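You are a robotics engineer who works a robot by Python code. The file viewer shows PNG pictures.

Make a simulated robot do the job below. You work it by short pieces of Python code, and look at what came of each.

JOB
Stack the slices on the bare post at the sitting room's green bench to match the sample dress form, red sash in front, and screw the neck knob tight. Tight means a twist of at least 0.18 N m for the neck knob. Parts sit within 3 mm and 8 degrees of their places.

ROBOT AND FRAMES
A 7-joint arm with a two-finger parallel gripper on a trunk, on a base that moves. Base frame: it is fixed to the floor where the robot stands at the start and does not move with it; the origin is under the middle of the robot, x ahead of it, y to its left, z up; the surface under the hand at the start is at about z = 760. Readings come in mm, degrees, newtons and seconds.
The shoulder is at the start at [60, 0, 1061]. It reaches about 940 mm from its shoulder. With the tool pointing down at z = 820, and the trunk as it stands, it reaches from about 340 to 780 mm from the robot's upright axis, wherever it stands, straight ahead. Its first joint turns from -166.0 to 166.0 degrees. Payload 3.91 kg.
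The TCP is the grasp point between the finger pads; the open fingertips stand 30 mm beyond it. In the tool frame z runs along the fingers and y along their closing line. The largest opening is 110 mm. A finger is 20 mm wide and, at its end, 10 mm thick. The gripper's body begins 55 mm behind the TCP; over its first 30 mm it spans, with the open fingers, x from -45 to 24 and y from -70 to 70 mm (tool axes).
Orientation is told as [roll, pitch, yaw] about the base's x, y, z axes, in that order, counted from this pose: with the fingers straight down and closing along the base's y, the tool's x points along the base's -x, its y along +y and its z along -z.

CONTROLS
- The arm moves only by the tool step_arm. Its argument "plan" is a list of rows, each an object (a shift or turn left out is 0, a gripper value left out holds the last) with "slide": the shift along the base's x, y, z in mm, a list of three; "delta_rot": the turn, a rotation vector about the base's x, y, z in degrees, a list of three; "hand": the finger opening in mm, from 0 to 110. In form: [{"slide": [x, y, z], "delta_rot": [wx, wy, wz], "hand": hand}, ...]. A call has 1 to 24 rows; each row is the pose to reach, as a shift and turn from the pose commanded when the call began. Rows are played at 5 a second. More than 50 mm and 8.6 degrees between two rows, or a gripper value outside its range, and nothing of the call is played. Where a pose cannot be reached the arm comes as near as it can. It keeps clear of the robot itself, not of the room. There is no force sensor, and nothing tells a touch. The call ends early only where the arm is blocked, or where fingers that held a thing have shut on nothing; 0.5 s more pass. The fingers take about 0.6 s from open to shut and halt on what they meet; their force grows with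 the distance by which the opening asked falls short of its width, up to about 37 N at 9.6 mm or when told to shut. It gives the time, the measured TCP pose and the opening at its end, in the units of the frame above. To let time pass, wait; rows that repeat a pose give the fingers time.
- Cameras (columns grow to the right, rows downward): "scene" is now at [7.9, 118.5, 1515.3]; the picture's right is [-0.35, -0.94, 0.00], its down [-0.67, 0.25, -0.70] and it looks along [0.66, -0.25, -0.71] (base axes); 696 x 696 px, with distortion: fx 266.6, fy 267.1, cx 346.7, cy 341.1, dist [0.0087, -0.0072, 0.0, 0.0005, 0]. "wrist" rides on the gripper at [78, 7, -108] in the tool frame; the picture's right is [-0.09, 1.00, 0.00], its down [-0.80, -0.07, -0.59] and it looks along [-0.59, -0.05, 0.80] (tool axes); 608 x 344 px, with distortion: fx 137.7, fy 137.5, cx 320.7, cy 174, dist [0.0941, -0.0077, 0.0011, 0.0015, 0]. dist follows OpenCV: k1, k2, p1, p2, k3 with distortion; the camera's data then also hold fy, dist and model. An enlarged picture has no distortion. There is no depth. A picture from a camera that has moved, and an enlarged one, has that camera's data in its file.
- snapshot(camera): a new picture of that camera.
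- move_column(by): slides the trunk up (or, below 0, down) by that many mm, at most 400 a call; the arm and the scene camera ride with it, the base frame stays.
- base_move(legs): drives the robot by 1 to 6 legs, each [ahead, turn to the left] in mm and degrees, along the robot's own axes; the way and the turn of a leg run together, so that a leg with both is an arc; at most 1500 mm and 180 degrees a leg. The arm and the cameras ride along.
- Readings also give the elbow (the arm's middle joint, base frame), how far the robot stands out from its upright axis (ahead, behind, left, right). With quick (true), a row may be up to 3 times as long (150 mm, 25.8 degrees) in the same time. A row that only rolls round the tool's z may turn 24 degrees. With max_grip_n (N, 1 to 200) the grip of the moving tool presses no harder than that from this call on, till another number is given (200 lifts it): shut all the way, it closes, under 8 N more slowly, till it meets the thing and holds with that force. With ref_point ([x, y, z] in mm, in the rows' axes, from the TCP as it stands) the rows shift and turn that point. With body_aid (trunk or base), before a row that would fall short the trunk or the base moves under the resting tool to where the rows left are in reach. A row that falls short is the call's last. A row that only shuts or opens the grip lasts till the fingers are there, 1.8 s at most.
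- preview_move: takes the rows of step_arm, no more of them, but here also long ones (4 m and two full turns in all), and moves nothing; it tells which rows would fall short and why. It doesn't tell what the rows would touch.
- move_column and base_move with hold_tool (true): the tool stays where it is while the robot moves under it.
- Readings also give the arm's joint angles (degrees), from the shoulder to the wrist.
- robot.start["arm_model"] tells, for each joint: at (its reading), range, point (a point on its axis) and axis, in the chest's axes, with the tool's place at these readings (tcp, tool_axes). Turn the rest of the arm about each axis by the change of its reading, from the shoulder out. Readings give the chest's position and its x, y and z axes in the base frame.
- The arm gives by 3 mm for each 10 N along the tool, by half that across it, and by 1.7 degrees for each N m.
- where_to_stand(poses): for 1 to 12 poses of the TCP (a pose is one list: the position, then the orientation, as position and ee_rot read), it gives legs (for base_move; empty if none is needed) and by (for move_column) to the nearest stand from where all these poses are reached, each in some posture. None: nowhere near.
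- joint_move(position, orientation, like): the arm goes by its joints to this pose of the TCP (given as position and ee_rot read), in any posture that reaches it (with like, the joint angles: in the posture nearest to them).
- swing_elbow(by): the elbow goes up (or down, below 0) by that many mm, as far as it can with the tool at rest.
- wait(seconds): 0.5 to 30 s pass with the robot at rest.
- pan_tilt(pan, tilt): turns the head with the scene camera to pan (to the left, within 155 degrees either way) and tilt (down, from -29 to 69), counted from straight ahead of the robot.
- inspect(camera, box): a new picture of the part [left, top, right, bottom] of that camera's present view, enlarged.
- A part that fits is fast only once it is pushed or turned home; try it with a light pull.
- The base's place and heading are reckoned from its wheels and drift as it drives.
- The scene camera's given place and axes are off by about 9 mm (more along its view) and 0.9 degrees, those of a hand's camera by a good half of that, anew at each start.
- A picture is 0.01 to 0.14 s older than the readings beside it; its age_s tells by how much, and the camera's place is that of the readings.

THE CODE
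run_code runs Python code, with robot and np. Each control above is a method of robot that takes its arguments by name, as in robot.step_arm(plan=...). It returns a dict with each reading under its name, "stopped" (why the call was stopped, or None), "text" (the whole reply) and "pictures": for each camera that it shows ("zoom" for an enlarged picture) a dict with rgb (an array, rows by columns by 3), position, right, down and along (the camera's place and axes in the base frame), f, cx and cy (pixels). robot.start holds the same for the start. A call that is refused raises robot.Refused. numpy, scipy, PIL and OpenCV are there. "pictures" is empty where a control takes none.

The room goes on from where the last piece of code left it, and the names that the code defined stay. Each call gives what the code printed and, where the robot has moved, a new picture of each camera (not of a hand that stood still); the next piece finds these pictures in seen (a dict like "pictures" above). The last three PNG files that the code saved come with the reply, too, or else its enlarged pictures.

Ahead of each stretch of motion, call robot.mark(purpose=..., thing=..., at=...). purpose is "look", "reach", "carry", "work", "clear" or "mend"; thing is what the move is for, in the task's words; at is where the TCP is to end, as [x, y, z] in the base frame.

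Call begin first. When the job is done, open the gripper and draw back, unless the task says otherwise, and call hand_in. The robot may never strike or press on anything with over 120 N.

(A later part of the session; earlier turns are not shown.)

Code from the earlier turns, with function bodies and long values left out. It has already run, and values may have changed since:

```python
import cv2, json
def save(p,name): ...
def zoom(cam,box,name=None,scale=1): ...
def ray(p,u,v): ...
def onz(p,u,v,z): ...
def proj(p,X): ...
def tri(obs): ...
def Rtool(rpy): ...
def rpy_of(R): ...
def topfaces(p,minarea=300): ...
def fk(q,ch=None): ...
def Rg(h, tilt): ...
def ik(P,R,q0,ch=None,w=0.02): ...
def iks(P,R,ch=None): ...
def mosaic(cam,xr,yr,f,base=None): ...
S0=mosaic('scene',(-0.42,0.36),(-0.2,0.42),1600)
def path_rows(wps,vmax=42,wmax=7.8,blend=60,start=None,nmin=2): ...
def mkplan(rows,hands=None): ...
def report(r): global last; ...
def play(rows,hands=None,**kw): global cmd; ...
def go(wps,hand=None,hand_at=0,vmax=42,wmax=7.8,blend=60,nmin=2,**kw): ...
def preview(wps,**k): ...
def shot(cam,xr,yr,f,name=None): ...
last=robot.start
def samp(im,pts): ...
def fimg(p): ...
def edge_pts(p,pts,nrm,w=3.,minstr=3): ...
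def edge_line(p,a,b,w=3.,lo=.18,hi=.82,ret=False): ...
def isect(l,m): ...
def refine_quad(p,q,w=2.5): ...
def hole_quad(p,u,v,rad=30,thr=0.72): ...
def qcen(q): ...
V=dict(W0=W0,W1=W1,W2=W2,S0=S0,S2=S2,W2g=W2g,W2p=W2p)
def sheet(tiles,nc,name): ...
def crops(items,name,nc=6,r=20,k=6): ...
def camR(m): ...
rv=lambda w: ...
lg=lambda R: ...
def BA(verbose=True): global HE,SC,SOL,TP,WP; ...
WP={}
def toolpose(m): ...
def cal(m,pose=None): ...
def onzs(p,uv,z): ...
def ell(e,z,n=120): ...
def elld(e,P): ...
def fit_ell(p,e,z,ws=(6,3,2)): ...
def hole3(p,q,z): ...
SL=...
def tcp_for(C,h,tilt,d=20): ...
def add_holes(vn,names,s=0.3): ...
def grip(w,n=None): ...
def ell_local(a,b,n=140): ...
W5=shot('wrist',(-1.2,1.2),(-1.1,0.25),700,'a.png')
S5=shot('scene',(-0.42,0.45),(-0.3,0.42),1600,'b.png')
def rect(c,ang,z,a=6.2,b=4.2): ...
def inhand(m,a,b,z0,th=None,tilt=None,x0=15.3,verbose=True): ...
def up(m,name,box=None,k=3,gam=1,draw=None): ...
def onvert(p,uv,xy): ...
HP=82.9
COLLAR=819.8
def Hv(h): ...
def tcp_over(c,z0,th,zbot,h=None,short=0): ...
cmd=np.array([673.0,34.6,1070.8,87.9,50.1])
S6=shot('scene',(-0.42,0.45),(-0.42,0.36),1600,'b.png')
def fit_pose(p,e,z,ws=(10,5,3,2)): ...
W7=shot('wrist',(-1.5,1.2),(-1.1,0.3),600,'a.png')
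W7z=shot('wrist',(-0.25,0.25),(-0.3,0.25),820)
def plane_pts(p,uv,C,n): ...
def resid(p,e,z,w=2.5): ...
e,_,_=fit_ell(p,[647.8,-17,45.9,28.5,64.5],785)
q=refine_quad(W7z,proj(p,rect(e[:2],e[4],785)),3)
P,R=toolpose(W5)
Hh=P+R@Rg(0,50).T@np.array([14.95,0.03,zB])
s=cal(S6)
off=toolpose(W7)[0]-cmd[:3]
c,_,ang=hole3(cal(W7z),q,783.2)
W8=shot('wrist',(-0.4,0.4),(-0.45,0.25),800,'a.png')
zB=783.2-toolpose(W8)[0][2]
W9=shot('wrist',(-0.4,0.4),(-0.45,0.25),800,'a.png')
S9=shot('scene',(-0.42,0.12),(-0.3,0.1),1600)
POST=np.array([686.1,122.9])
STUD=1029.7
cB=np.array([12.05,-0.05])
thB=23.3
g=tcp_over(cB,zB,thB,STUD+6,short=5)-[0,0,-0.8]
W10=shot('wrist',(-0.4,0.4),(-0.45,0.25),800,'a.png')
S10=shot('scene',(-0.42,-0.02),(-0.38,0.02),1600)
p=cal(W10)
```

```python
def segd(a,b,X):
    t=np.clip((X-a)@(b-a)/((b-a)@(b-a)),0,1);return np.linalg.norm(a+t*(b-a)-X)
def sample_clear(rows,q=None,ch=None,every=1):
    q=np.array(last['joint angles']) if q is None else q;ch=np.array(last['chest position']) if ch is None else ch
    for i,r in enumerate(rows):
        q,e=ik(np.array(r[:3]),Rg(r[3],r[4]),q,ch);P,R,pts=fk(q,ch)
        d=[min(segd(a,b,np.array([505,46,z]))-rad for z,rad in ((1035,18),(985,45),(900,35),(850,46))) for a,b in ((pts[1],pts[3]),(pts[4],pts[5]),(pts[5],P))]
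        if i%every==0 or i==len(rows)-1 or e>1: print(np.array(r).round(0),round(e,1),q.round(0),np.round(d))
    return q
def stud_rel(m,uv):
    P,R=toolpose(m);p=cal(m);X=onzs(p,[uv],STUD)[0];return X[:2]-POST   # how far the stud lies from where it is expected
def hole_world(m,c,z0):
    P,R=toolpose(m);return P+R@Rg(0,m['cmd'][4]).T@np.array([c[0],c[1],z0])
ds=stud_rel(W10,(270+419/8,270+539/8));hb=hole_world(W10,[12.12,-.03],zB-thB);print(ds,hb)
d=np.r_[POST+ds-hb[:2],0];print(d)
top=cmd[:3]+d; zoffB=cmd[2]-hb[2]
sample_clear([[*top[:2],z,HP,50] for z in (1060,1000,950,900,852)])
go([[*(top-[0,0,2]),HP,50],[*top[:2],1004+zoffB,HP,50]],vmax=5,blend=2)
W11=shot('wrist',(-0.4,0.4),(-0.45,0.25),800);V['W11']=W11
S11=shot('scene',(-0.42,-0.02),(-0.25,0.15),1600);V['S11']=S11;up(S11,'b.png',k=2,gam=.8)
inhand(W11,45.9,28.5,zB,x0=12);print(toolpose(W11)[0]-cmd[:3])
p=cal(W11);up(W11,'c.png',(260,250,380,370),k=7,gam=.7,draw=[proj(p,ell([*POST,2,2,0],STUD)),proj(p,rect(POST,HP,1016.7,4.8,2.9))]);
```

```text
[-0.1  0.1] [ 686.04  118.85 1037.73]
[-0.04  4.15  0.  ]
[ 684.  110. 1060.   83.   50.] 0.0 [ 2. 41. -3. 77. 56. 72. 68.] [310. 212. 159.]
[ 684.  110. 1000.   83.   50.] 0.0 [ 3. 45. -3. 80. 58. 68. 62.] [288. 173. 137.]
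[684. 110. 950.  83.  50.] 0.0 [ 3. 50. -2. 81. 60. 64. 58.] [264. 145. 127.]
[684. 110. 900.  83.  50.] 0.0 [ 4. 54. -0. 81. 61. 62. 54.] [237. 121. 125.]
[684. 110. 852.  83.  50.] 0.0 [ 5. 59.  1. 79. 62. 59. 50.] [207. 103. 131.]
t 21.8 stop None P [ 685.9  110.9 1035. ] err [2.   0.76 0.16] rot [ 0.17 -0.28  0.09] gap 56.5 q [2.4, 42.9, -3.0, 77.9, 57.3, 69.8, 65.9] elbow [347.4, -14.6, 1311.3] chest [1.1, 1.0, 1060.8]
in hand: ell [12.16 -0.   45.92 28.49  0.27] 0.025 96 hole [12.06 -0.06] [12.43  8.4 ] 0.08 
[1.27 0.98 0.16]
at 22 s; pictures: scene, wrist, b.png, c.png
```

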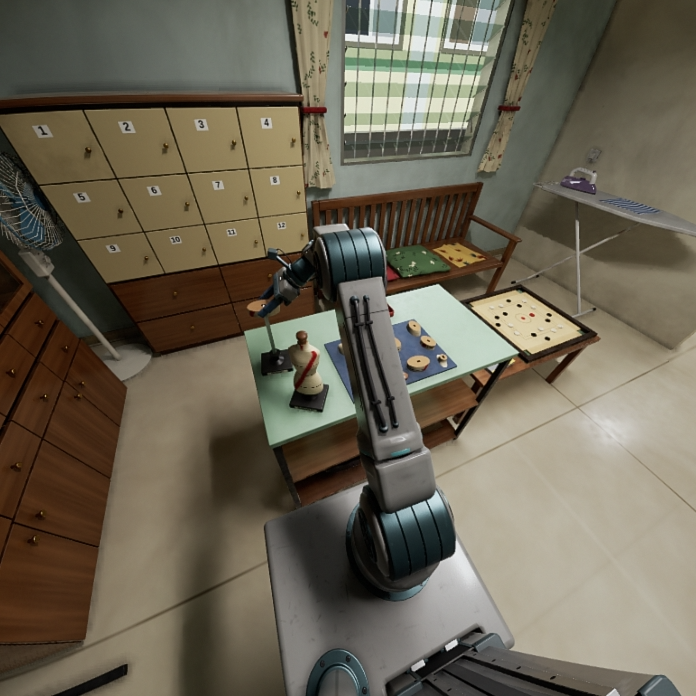

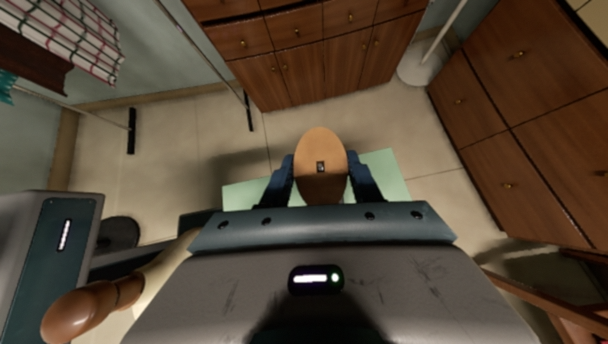

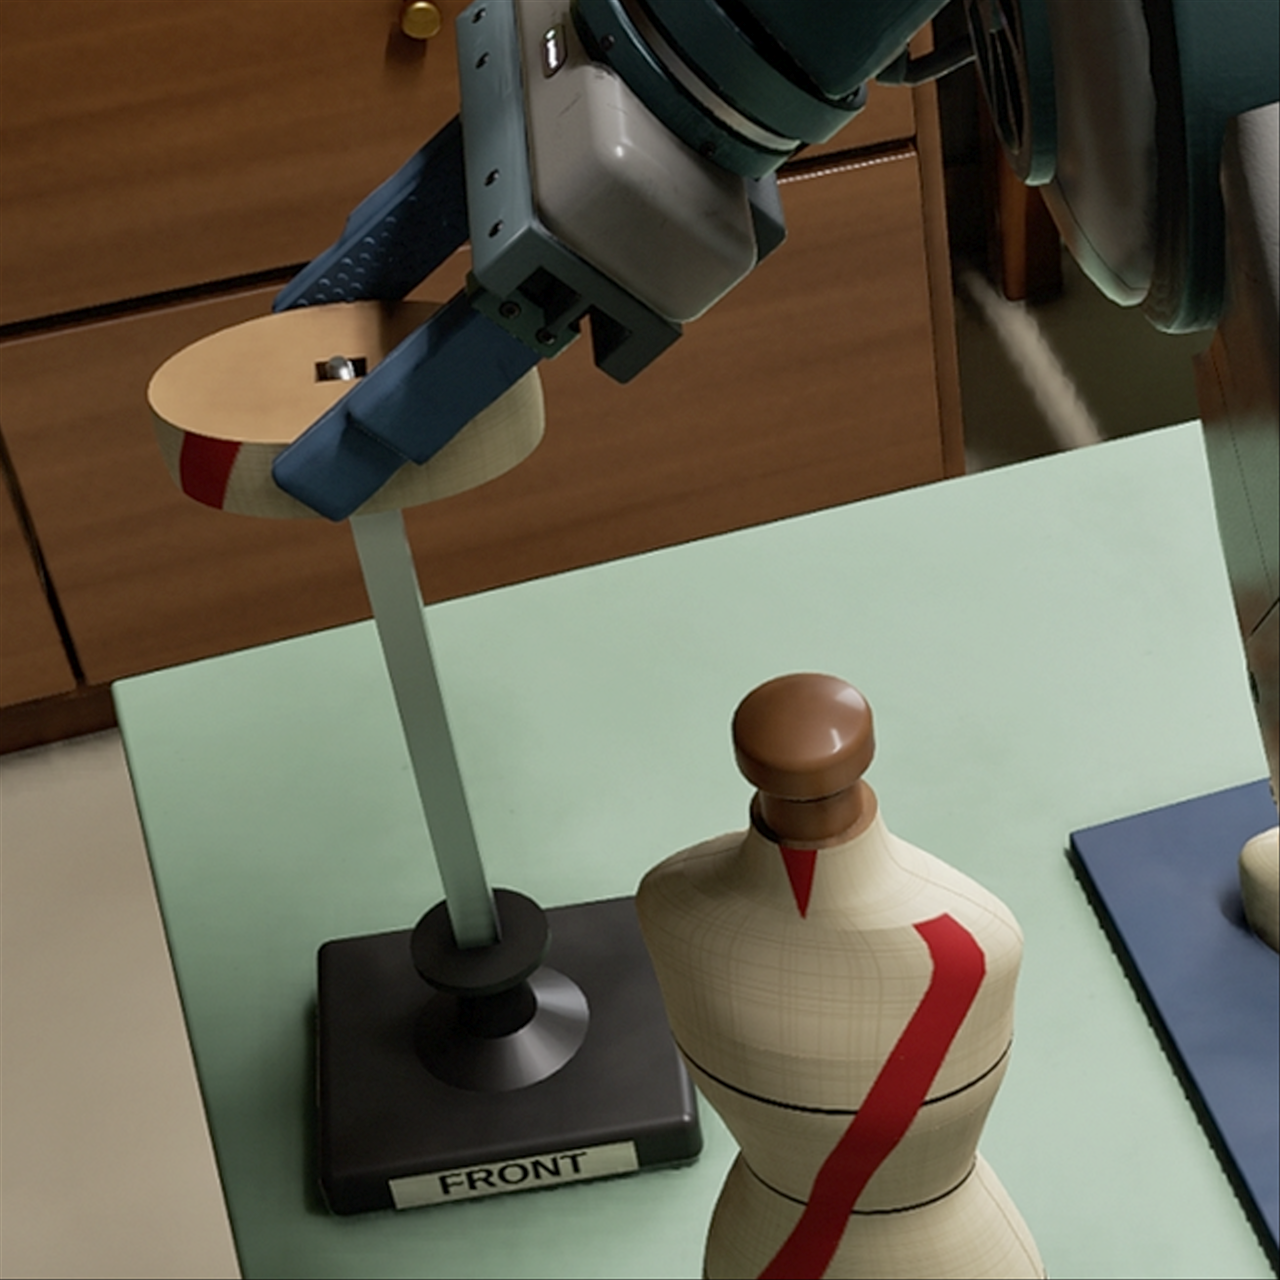

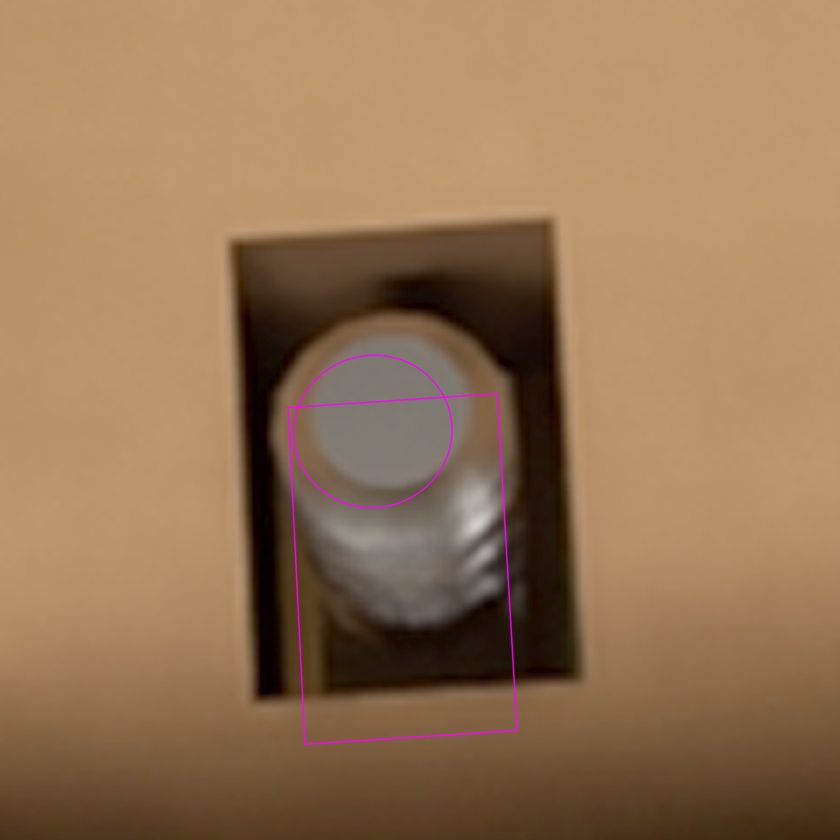

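```python
def shift_at(m,ref,X,r=22):
    # picture shift (px) of the patch round world point X between two scene mosaics
    out=[]
    for v in (ref,m):
        u=proj(cal(v),X)[0];g=fimg(v).mean(2);out.append(cv2.getRectSubPix(g,(2*r,2*r),(float(u[0]),float(u[1]))))
    try:
        cc,Wm=cv2.findTransformECC(out[0],out[1],np.eye(2,3,dtype=np.float32),cv2.MOTION_TRANSLATION,(3,100,1e-6),None,3);return Wm[:,2].round(2),round(cc,3)
    except cv2.error: return None
def stand_check(m):
    o=[]
    for n,X in (('stud',[*POST,1022]),('label',[637,140,772]),('corner',[905,221,759]),('sample',[505,46,1035])):
        u=proj(cal(m),X)[0]
        if 22<u[0]<m['rgb'].shape[1]-22 and 22<u[1]<m['rgb'].shape[0]-22: o.append((n,shift_at(m,S5,X)))
    print(o)
stand_check(S11)
go([[*top[:2],890,HP,50]],vmax=18)
W12=shot('wrist',(-1.6,0.8),(-1.1,0.25),600,'a.png');V['W12']=W12
S12=shot('scene',(-0.42,0.12),(-0.25,0.2),1600);V['S12']=S12;up(S12,'b.png',k=1.6,gam=.8)
inhand(W12,45.9,28.5,zB,x0=12);print(toolpose(W12)[0]-cmd[:3]);stand_check(S12)
```

```text
[('stud', None), ('label', (array([-0.16, -0.59], dtype=float32), 0.918)), ('corner', (array([ 0.  , -0.35], dtype=float32), 0.999)), ('sample', (array([0.64, 0.86], dtype=float32), 0.936))]
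t 24.2 stop None P [684.3 110.9 888.4] err [ 0.4   0.76 -1.6 ] rot [-0.12 -0.18 -0.03] gap 56.5 q [3.4, 55.6, -1.4, 80.1, 62.2, 61.4, 52.5] elbow [394.3, -20.6, 1245.1] chest [1.1, 1.1, 1061.1]
Traceback (most recent call last):
  File "code29", line 20, in <module>
    inhand(W12,45.9,28.5,zB,x0=12);print(toolpose(W12)[0]-cmd[:3]);stand_check(S12)
    ~~~~~~^^^^^^^^^^^^^^^^^^^^^^^^
  File "code18", line 9, in inhand
    q=refine_quad(m,proj(p,rect(e[:2],e[4],z0)),3.5);c,sz,ang=hole3(p,q,z0)
  File "code11", line 31, in refine_quad
    ls=[edge_line(p,q[i],q[(i+1)%4],w) for i in range(4)]
        ~~~~~~~~~^^^^^^^^^^^^^^^^^^^^^
  File "code11", line 24, in edge_line
    vx,vy,x0,y0=cv2.fitLine(e.astype(np.float32),cv2.DIST_HUBER,0.4,.001,.001).ravel()
                ~~~~~~~~~~~^^^^^^^^^^^^^^^^^^^^^^^^^^^^^^^^^^^^^^^^^^^^^^^^^^^
cv2.error: OpenCV(4.12.0) /io/opencv/modules/imgproc/src/linefit.cpp:50: error: (-215:Assertion failed) count > 0 in function 'fitLine2D_wods'
at 24 s; pictures: scene, wrist, a.png, b.png
```

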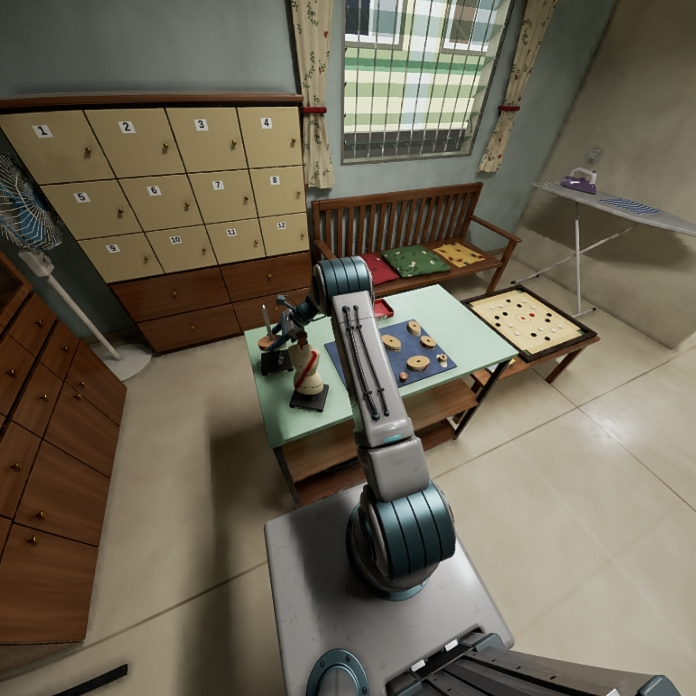

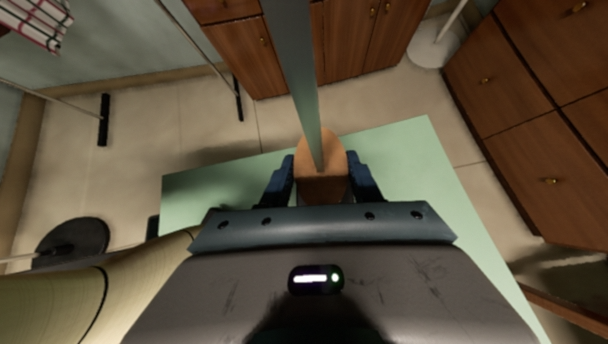

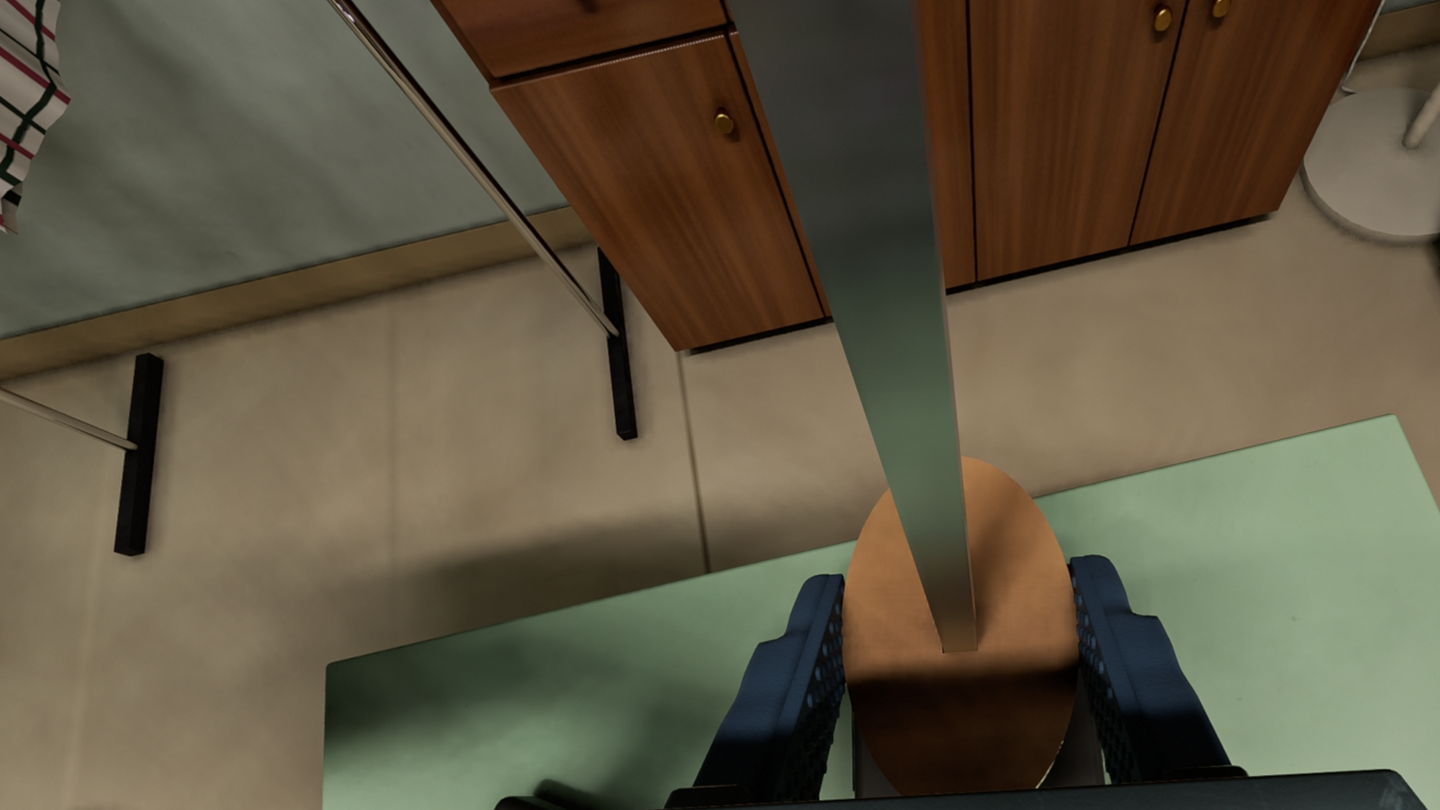

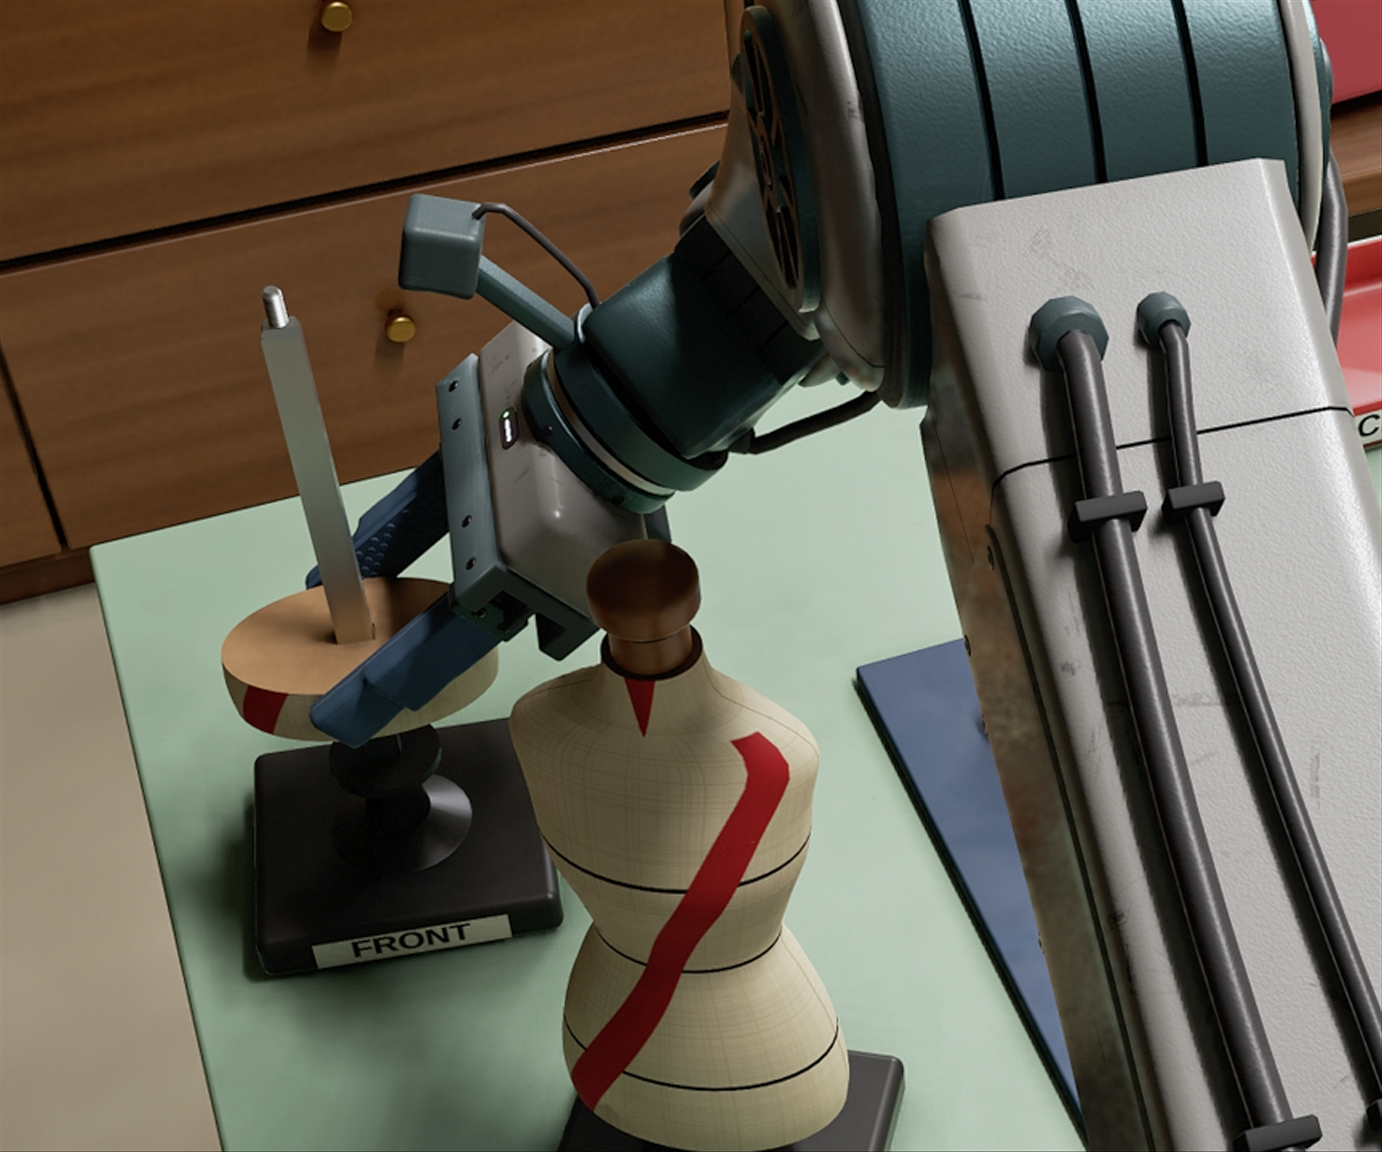

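```python
def inhand_e(m,a,b,z0,x0=12):
    p=cal(m,(np.zeros(3),Rg(0,m['cmd'][4])));e,md,k=fit_ell(p,[x0,0,a,b,0],z0,ws=(10,5,3,2));print('in hand: ell',e,round(md,3),k);return e
inhand_e(W12,45.9,28.5,zB);off=toolpose(W12)[0]-cmd[:3];print(off);stand_check(S12)
zt=COLLAR+thB-zB+0.8-0.7;print(zt)
go([[*top[:2],zt,HP,50]],vmax=11)
W13=shot('wrist',(-0.4,0.4),(-0.45,0.25),800);inhand_e(W13,45.9,28.5,zB);print(toolpose(W13)[0]-cmd[:3])
S13=shot('scene',(-0.42,-0.02),(-0.2,0.2),1600);stand_check(S13)
robot.mark(purpose='clear',thing='bottom slice',at=(cmd[:3]-Hv(HP)*80+[0,0,25]).round(0).tolist())
grip(72)
S14=shot('scene',(-0.42,-0.02),(-0.2,0.2),1600);stand_check(S14)
sheet([up(m,None,(100,80,450,640),k=2,gam=.8) for m in (S13,S14)],2,'a.png')
for m in (S13,S14):
    print([fit_ell(cal(m),[*POST,45.9,28.5,HP],z,ws=(4,3,2))[0] for z in (843.1,)])
print(shift_at(S14,S13,[667,156,835],16))
```

```text
in hand: ell [12.06 -0.01 46.04 28.5   0.38] 0.039 72
[ 1.22  0.33 -1.83]
[('stud', (array([ 0.08, -0.03], dtype=float32), 0.997)), ('label', (array([0.38, 0.19], dtype=float32), 0.661)), ('corner', (array([-0.02,  0.11], dtype=float32), 0.999)), ('sample', None)]
851.9704659009041
t 25.6 stop None P [684.5 112.5 852. ] err [0.6  2.36 0.03] rot [-0.03 -0.26  0.09] gap 56.5 q [3.8, 59.4, -0.5, 79.1, 63.0, 59.7, 49.8] elbow [404.6, -23.0, 1220.3] chest [0.9, 0.9, 1061.1]
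in hand: ell [12.01 -0.04 46.07 28.52  0.39] 0.045 73
[0.37 1.33 0.16]
[('stud', (array([-0.39, -0.08], dtype=float32), 0.994)), ('label', (array([-0.39,  0.06], dtype=float32), 0.584)), ('corner', (array([-0.3 , -0.01], dtype=float32), 1.0)), ('sample', None)]
t 26.2 stop None P [683.7 111.4 850.4] err [-0.2   1.26 -1.57] rot [-0.03 -0.26  0.09] gap 71.8 q [3.9, 59.5, -0.5, 79.1, 63.1, 59.6, 49.6] elbow [404.6, -23.0, 1220.3] chest [0.9, 1.0, 1061.0]
[('stud', (array([ 0.02, -0.2 ], dtype=float32), 0.998)), ('label', (array([-0.13, -0.06], dtype=float32), 0.606)), ('corner', (array([ 0.  , -0.16], dtype=float32), 1.0)), ('sample', None)]
[array([686.5 , 122.61,  46.21,  28.32,  82.82])]
[array([686.52, 122.72,  45.89,  28.43,  83.19])]
(array([0.25, 0.39], dtype=float32), 0.991)
at 26 s; pictures: scene, wrist, a.png
```

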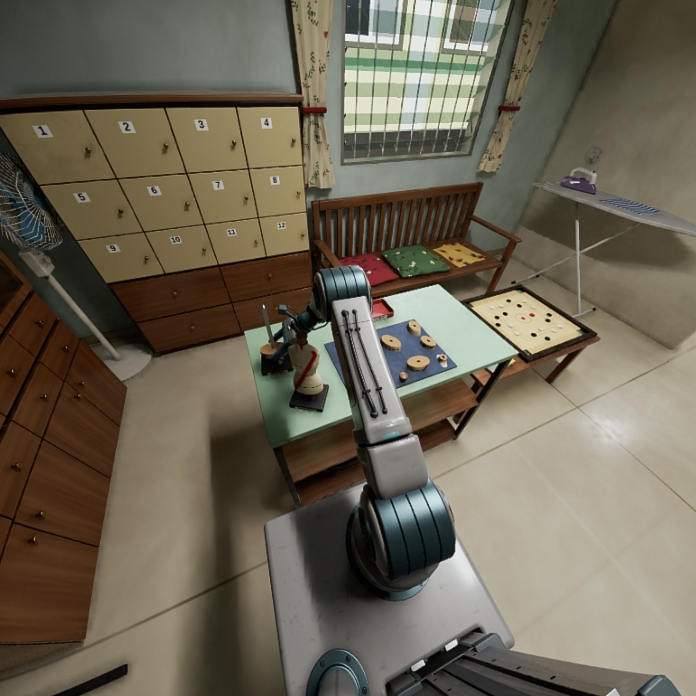

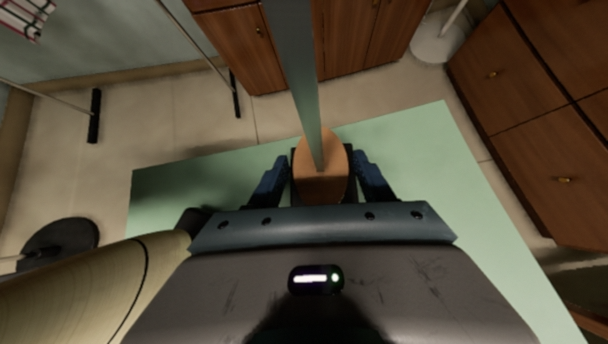

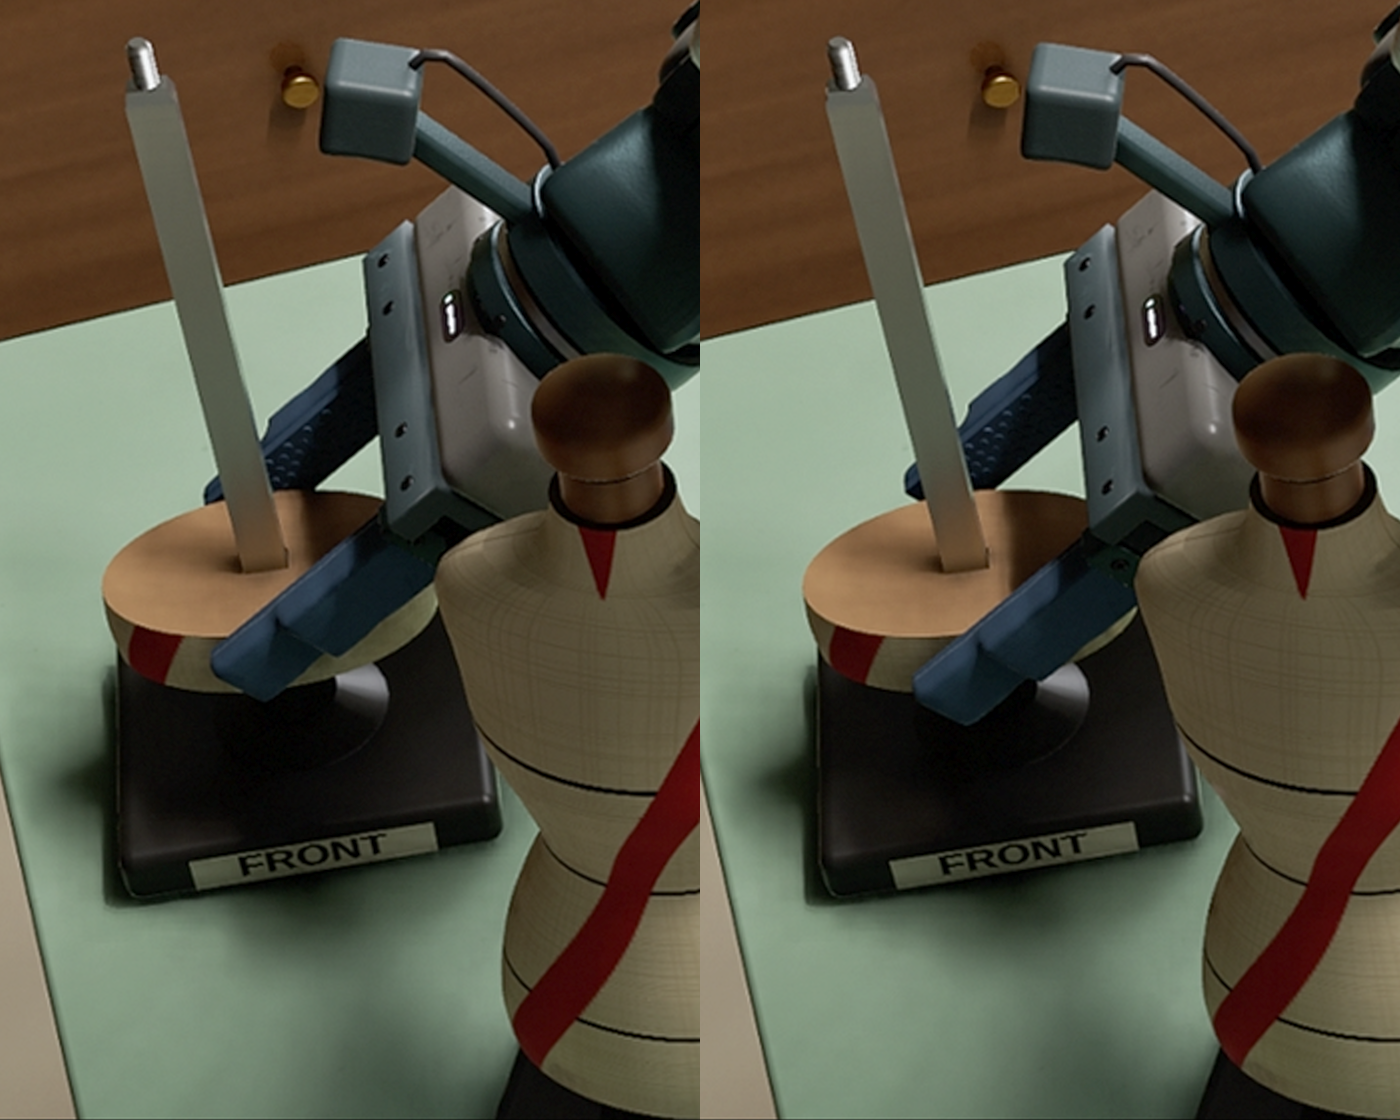

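```python
def path_rows(wps,vmax=42,wmax=7.8,blend=60,start=None,nmin=2,v0=14,v1=7,k=0.5):
    pts=[cmd.copy() if start is None else np.array(start,float)]+[np.array(w,float) for w in wps]
    dense=[pts[0]]
    def line(a,b):
        for s in np.linspace(0,1,60)[1:]: dense.append(a+(b-a)*s)
    bl=blend if hasattr(blend,'__len__') else [blend]*len(pts)
    for i in range(1,len(pts)-1):
        a,b,c=pts[i-1:i+2];la=np.linalg.norm((a-b)[:3]);lc=np.linalg.norm((c-b)[:3])
        p=b+(a-b)*min(.5,bl[i-1]/max(la,1e-6));q=b+(c-b)*min(.5,bl[i-1]/max(lc,1e-6))
        line(dense[-1],p)
        for s in np.linspace(0,1,40)[1:]: dense.append((1-s)**2*p+2*s*(1-s)*b+s*s*q)
    line(dense[-1],pts[-1]); D=np.array(dense); d=np.diff(D,axis=0)
    dl=np.linalg.norm(d[:,:3],axis=1);L=np.cumsum(dl)-dl/2
    v=np.minimum(vmax,np.minimum(v0+1.5*k*L,v1+k*(dl.sum()-L)))
    cost=np.maximum(dl/v,np.linalg.norm(d[:,3:5],axis=1)/wmax)+1e-9
    s=np.r_[0,np.cumsum(cost)];n=max(nmin,int(np.ceil(s[-1])))
    return np.stack([np.interp(np.linspace(0,s[-1],n+1)[1:],s,D[:,j]) for j in range(5)],1)
def go(wps,hand=None,hand_at=0,vmax=42,wmax=7.8,blend=60,nmin=2,v0=14,v1=7,k=.5,**kw):
    rows=path_rows(wps,vmax,wmax,blend,nmin=nmin,v0=v0,v1=v1,k=k)
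    hands=None if hand is None else [hand if i>=hand_at else None for i in range(len(rows))]
    return play(rows,hands,**kw)
MAT=767.5
order='BDGFCEAH';TH={n:WP[n][2]-MAT for n in order};print(TH,sum(TH.values()))
s=cal(S0);z=COLLAR;dr=[proj(s,ell([505.1,46.3,45.9,28.5,60.7],z))]
for n in order:
    z+=TH[n];dr.append(proj(s,ell([505.1,46.3,*SL[n][1:],60.7],z)))
up(S0,'b.png',(290,240,570,680),k=2.6,gam=.8,draw=dr)
def grasp_pose(n,h,x=15,zt=30.5,off=(0.5,0,-0.5),tilt=50):
    return np.r_[np.r_[WP[n][:2],MAT+zt]-Hv(h)*x-off,h,tilt]
def above(g,back,upz,dh=0): return np.r_[g[:3]-Hv(g[3])*back+[0,0,upz],g[3]+dh,g[4]]
gD=grasp_pose('D',31.0)
go([above(cmd,75,25)],v1=16)
robot.mark(purpose='reach',thing='hip slice',at=gD[:3].round(0).tolist())
go([[660,-120,885,62,50],above(gD,10,70),gD],blend=[60,35])
W15=shot('wrist',(-1.7,1.7),(-0.7,0.3),470,'a.png');V['W15']=W15
print(toolpose(W15)[0]-cmd[:3]);zD=WP['D'][2]-toolpose(W15)[0][2];print(zD);inhand(W15,40.9,26,zD,x0=15);
```

```text
{'B': np.float64(23.84774404307541), 'D': np.float64(23.390270255004452), 'G': np.float64(23.234694747046206), 'F': np.float64(23.398576570927048), 'C': np.float64(23.756086169054356), 'E': np.float64(25.65112932485158), 'A': np.float64(31.555675194478567), 'H': np.float64(21.476537581315824)} 196.31071388575344
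t 27.5 stop None P [674.9  37.5 877. ] err [0.27 1.78 0.03] rot [-0.04 -0.32  0.02] gap 71.8 q [9.7, 56.7, -2.4, 79.9, 59.6, 65.6, 48.3] elbow [394.3, -61.7, 1238.0] chest [1.1, 1.0, 1061.1]
t 30.5 stop None P [ 618.8 -318.6  799. ] err [2.26 0.01 0.5 ] rot [-0.32  0.16 -0.03] gap 71.8 q [37.1, 63.3, -9.5, 83.2, 82.9, 55.1, 43.5] elbow [341.7, -218.7, 1197.3] chest [1.0, 0.7, 1060.9]
[ 1.69 -0.89 -0.04]
-7.566211134248988
in hand: ell [14.8   1.63 41.07 26.1  -0.18] 0.019 118 hole [14.74  1.64] [12.39  8.3 ] -0.14
at 31 s; pictures: scene, wrist, b.png, a.png
```

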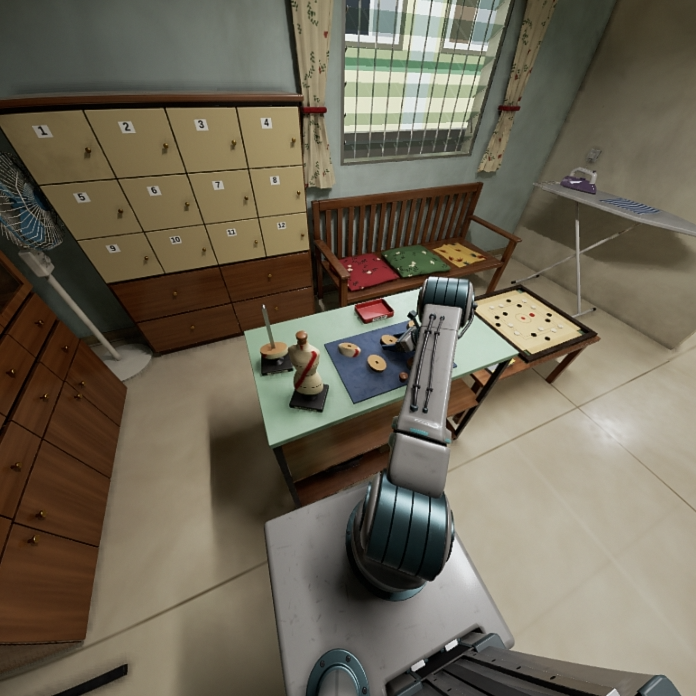

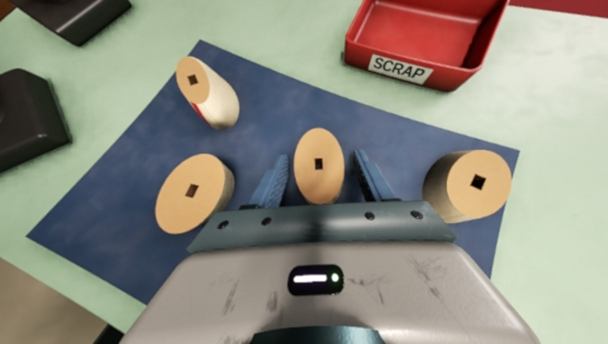

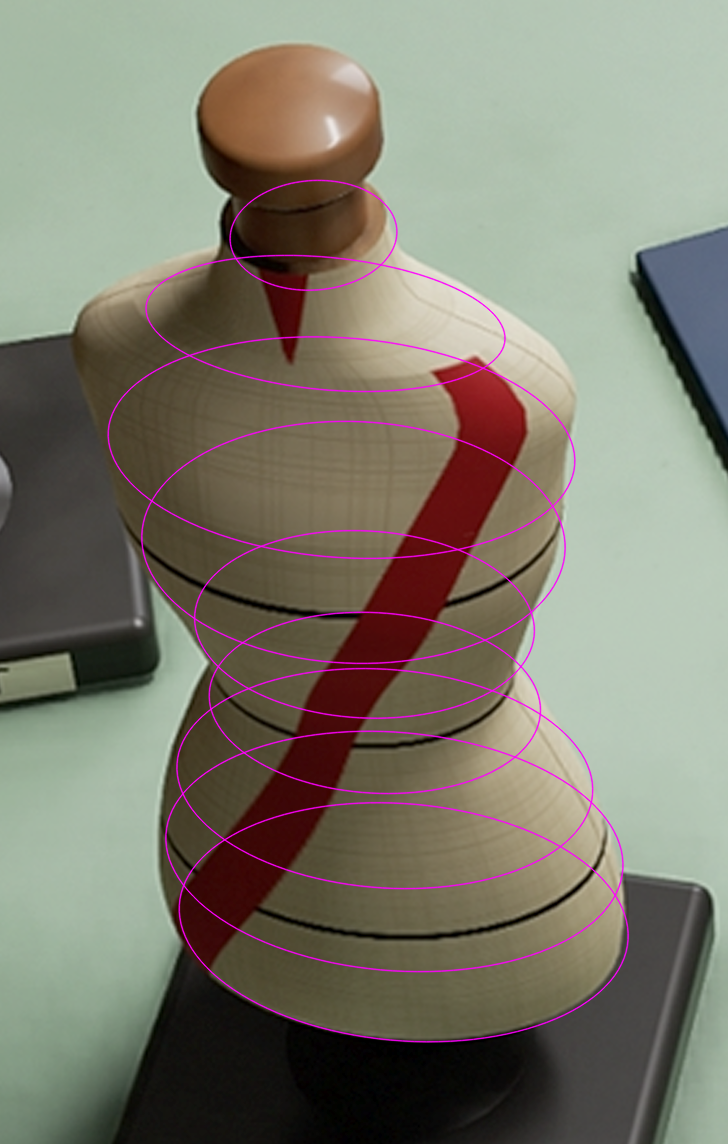

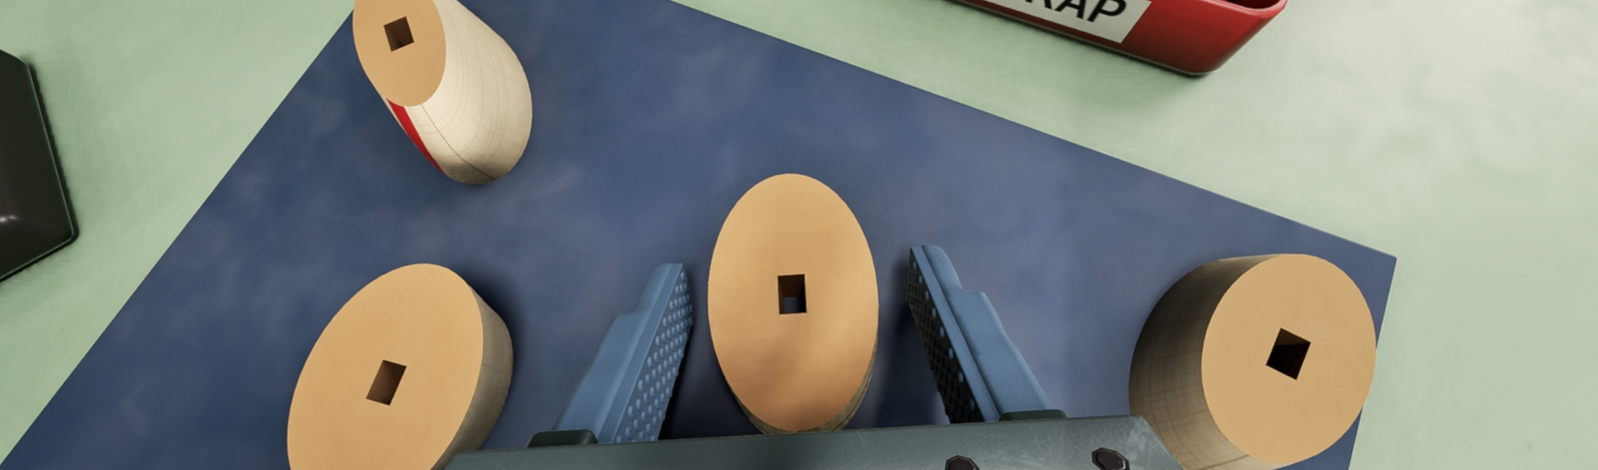

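```python
grip(0)
W16=shot('wrist',(-0.4,0.4),(-0.45,0.25),800);V['W16']=W16
e,c,ang,q=inhand(W16,40.9,26,zD,TH['D'],x0=15)
assert 50<last['finger_gap']<59 and abs(e[4])<2
OFFP=np.array([0.6,0.7,0.9])
def to_post(n,c,z0,ang,via,name):
    h=HP+0.25-ang
    g=np.r_[tcp_over(c,z0,TH[n],STUD+7,h,short=4.7)-OFFP,h,50]
    robot.mark(purpose='carry',thing=name,at=tcp_over(c,z0,TH[n],STACK,h).round(0).tolist())
    go([above(cmd,0,70,3)]+via+[above(g,90,8),g],blend=[35]+[70]*len(via)+[35],vmax=38,v0=10)
def sight(n,z0,x0):
    m=shot('wrist',(-0.4,0.4),(-0.45,0.25),800,'a.png')
    e,c,ang,q=inhand(m,*SL[n][1:],z0,TH[n],x0=x0);print('off',toolpose(m)[0]-cmd[:3])
    p=cal(m);up(m,'c.png',(270,260,370,360),k=8,gam=.7,draw=[proj(p,ell([*POST,2,2,0],STUD)),proj(p,rect(POST,HP,1016.7,4.8,2.9))])
    S=shot('scene',(-0.42,-0.02),(-0.25,0.15),1600);up(S,'b.png',k=1.6,gam=.8)
    print('hole bottom',hole_world(m,e[:2],z0-TH[n]),'stud px in c.png',(proj(p,[*POST,STUD])[0]-[270,260])*8)
    return m,e
STACK=843.5
to_post('D',e[:2],zD,e[4],[[660,-80,930,68,50]],'hip slice')
W17,e=sight('D',zD,15)
```

```text
t 31.8 stop None P [ 619.  -318.2  798.6] err [2.46 0.41 0.1 ] rot [-0.16  0.14  0.02] gap 54.2 q [37.1, 63.4, -9.5, 83.1, 82.8, 55.2, 43.6] elbow [341.8, -219.9, 1199.0] chest [0.9, 0.8, 1060.9]
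in hand: ell [14.57  0.24 41.24 26.15 -0.45] 0.025 118 hole [14.5   0.32] [12.46  8.46] -0.29 bottom dx 0.05 pitch 0.1
t 35.9 stop None P [ 683.1  103.8 1067.4] err [-0.49  0.78  0.64] rot [-0.23 -0.23 -0.11] gap 54.2 q [3.5, 41.0, -2.3, 75.7, 55.0, 72.7, 69.0] elbow [335.3, -18.3, 1324.4] chest [1.1, 0.9, 1061.0]
in hand: ell [14.61  0.24 41.18 26.12 -0.45] 0.024 114 hole [14.5   0.28] [12.53  8.49] -0.31 bottom dx -0.39 pitch -1.0
off [0.05 1.07 0.49]
hole bottom [ 685.18  118.57 1036.27] stud px in c.png [434.27 493.6 ]
at 36 s; pictures: scene, wrist, a.png, c.png, b.png
```

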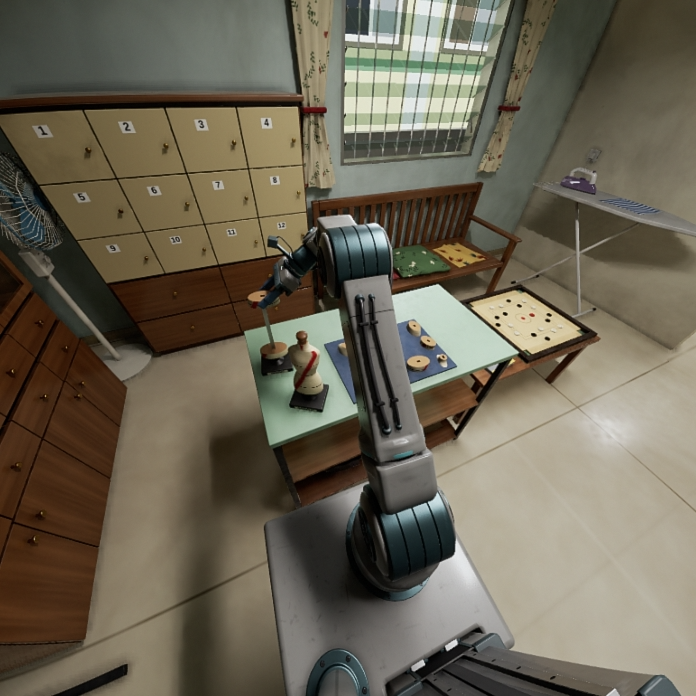

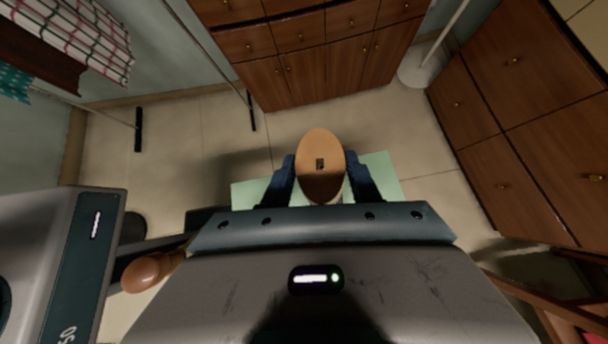

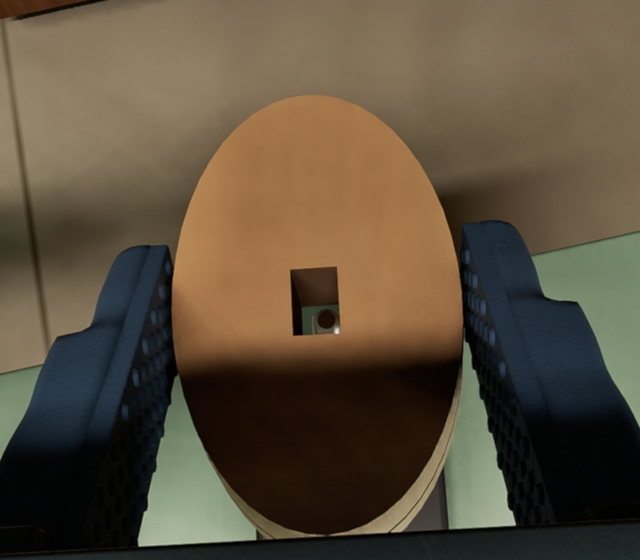

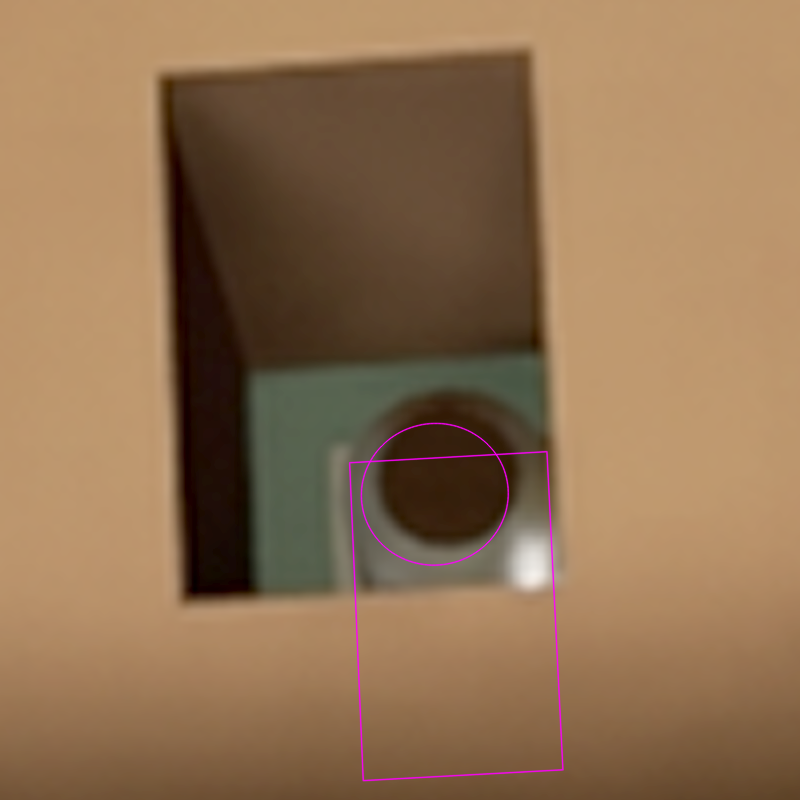

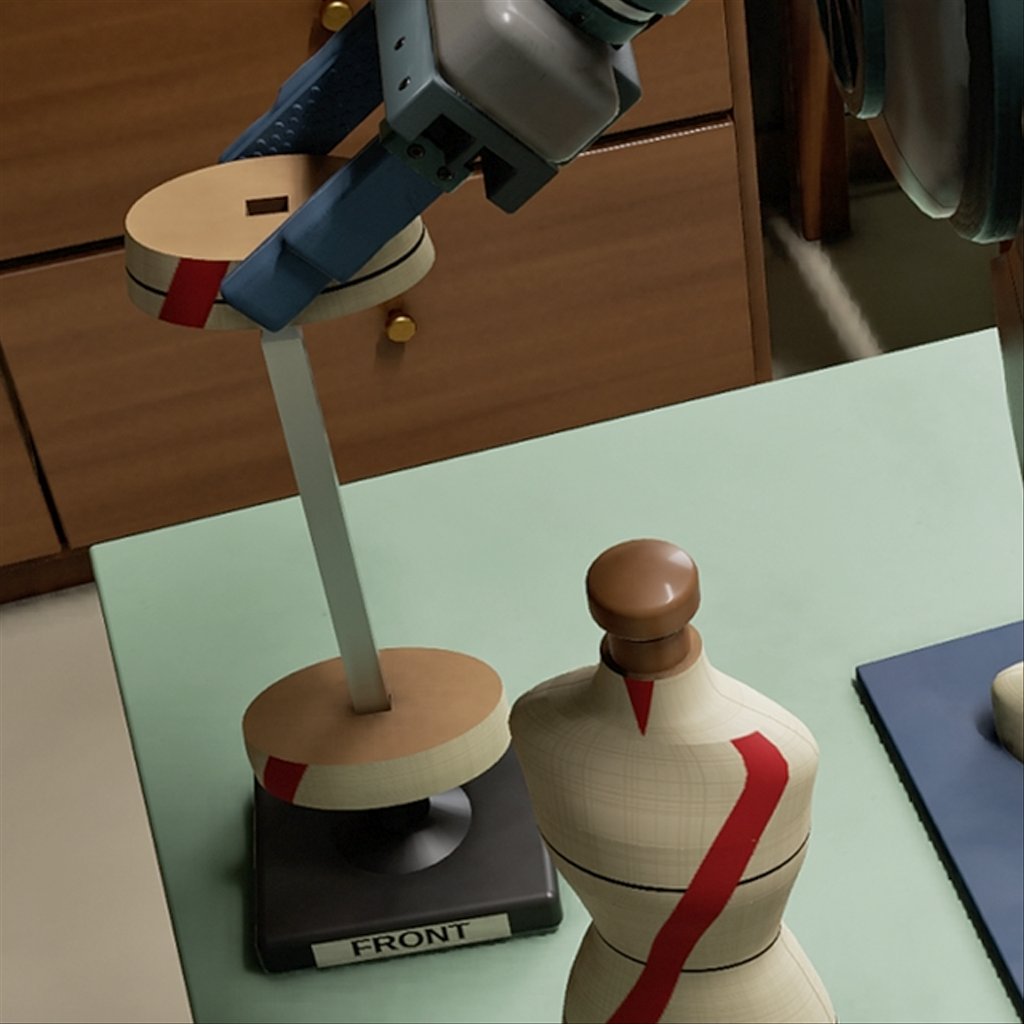

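```python
def centre(m,n,e,z0,stud_px,corner_px=None):
    ds=stud_rel(m,np.array([270,260])+np.array(stud_px)/8);hb=hole_world(m,e[:2],z0-TH[n])
    if corner_px is not None:
        p=cal(m,(np.zeros(3),Rg(0,m['cmd'][4])));cb=onzs(p,[np.array([270,260])+np.array(corner_px)/8],z0-TH[n])[0][:2]-[6.2,4.2]
        print('top',e[:2],'bottom',cb);hb=hole_world(m,(e[:2]+2*cb)/3,z0-TH[n])
    d=np.r_[POST+ds-hb[:2],0];print('ds',ds,'move',d)
    return cmd[:3]+d,cmd[2]-hb[2]
def lower(top,zoff,zend):
    h,t=cmd[3],cmd[4];rows=[[*(cmd[:3]*.35+top*.65),h,t],[*(top-[0,0,1.5]),h,t]];z=top[2]-1.5;v=4.
    while z>zend+.05:
        v=min(v+1,5.5) if z-zoff>1008 else min(v+5,20)
        z=max(zend,z-min(v,2.5+0.45*(z-zend)));rows.append([*top[:2],z,h,t])
    print(len(rows),'rows');return play(np.array(rows))
def stack_pic(n,z,name='b.png'):
    S=shot('scene',(-0.42,-0.02),(-0.25,0.2),1600);stand_check(S);up(S,name,(60,60,560,720),k=2,gam=.8)
    print('top face',fit_ell(cal(S),[*POST,*SL[n][1:],HP],z,ws=(4,3,2)));return S
top,zoff=centre(W17,'D',e,zD,(449,475),(248,370))
lower(top,zoff,STACK+TH['D']-zD+0.5)
m=shot('wrist',(-0.4,0.4),(-0.45,0.25),800,'a.png');inhand_e(m,*SL['D'][1:],zD,14.6);print(toolpose(m)[0]-cmd[:3])
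robot.mark(purpose='clear',thing='hip slice',at=above(cmd,75,25)[:3].round(0).tolist())
grip(70)
STACK+=TH['D'];S18=stack_pic('D',STACK)
```

```text
top [14.61  0.24] bottom [14.65  0.12]
ds [0.48 0.45] move [1.32 4.75 0.  ]
18 rows
t 39.7 stop None P [684.9 109.6 877. ] err [-0.01  1.82  2.04] rot [-0.13 -0.24 -0.01] gap 54.2 q [4.5, 57.1, 0.1, 79.2, 61.0, 60.9, 51.8] elbow [399.9, -29.8, 1235.8] chest [0.9, 1.1, 1061.0]
in hand: ell [14.58  0.25 41.15 26.13 -0.46] 0.028 99
[0.49 0.99 1.43]
t 40.3 stop None P [685.9 107.7 876.2] err [ 0.99 -0.08  1.24] rot [ 0.07 -0.27 -0.11] gap 70.5 q [4.6, 57.3, 0.0, 78.9, 60.9, 61.2, 52.0] elbow [400.7, -28.5, 1232.0] chest [1.0, 1.0, 1061.0]
[('stud', (array([-0.29, -0.17], dtype=float32), 0.995)), ('label', (array([-0.32,  0.18], dtype=float32), 0.583)), ('corner', (array([-0.35, -0.01], dtype=float32), 1.0)), ('sample', None)]
top face (array([687.34, 122.99,  40.63,  25.88,  83.3 ]), np.float64(0.042307385185541946), 75)
at 40 s; pictures: scene, wrist, a.png, b.png
```

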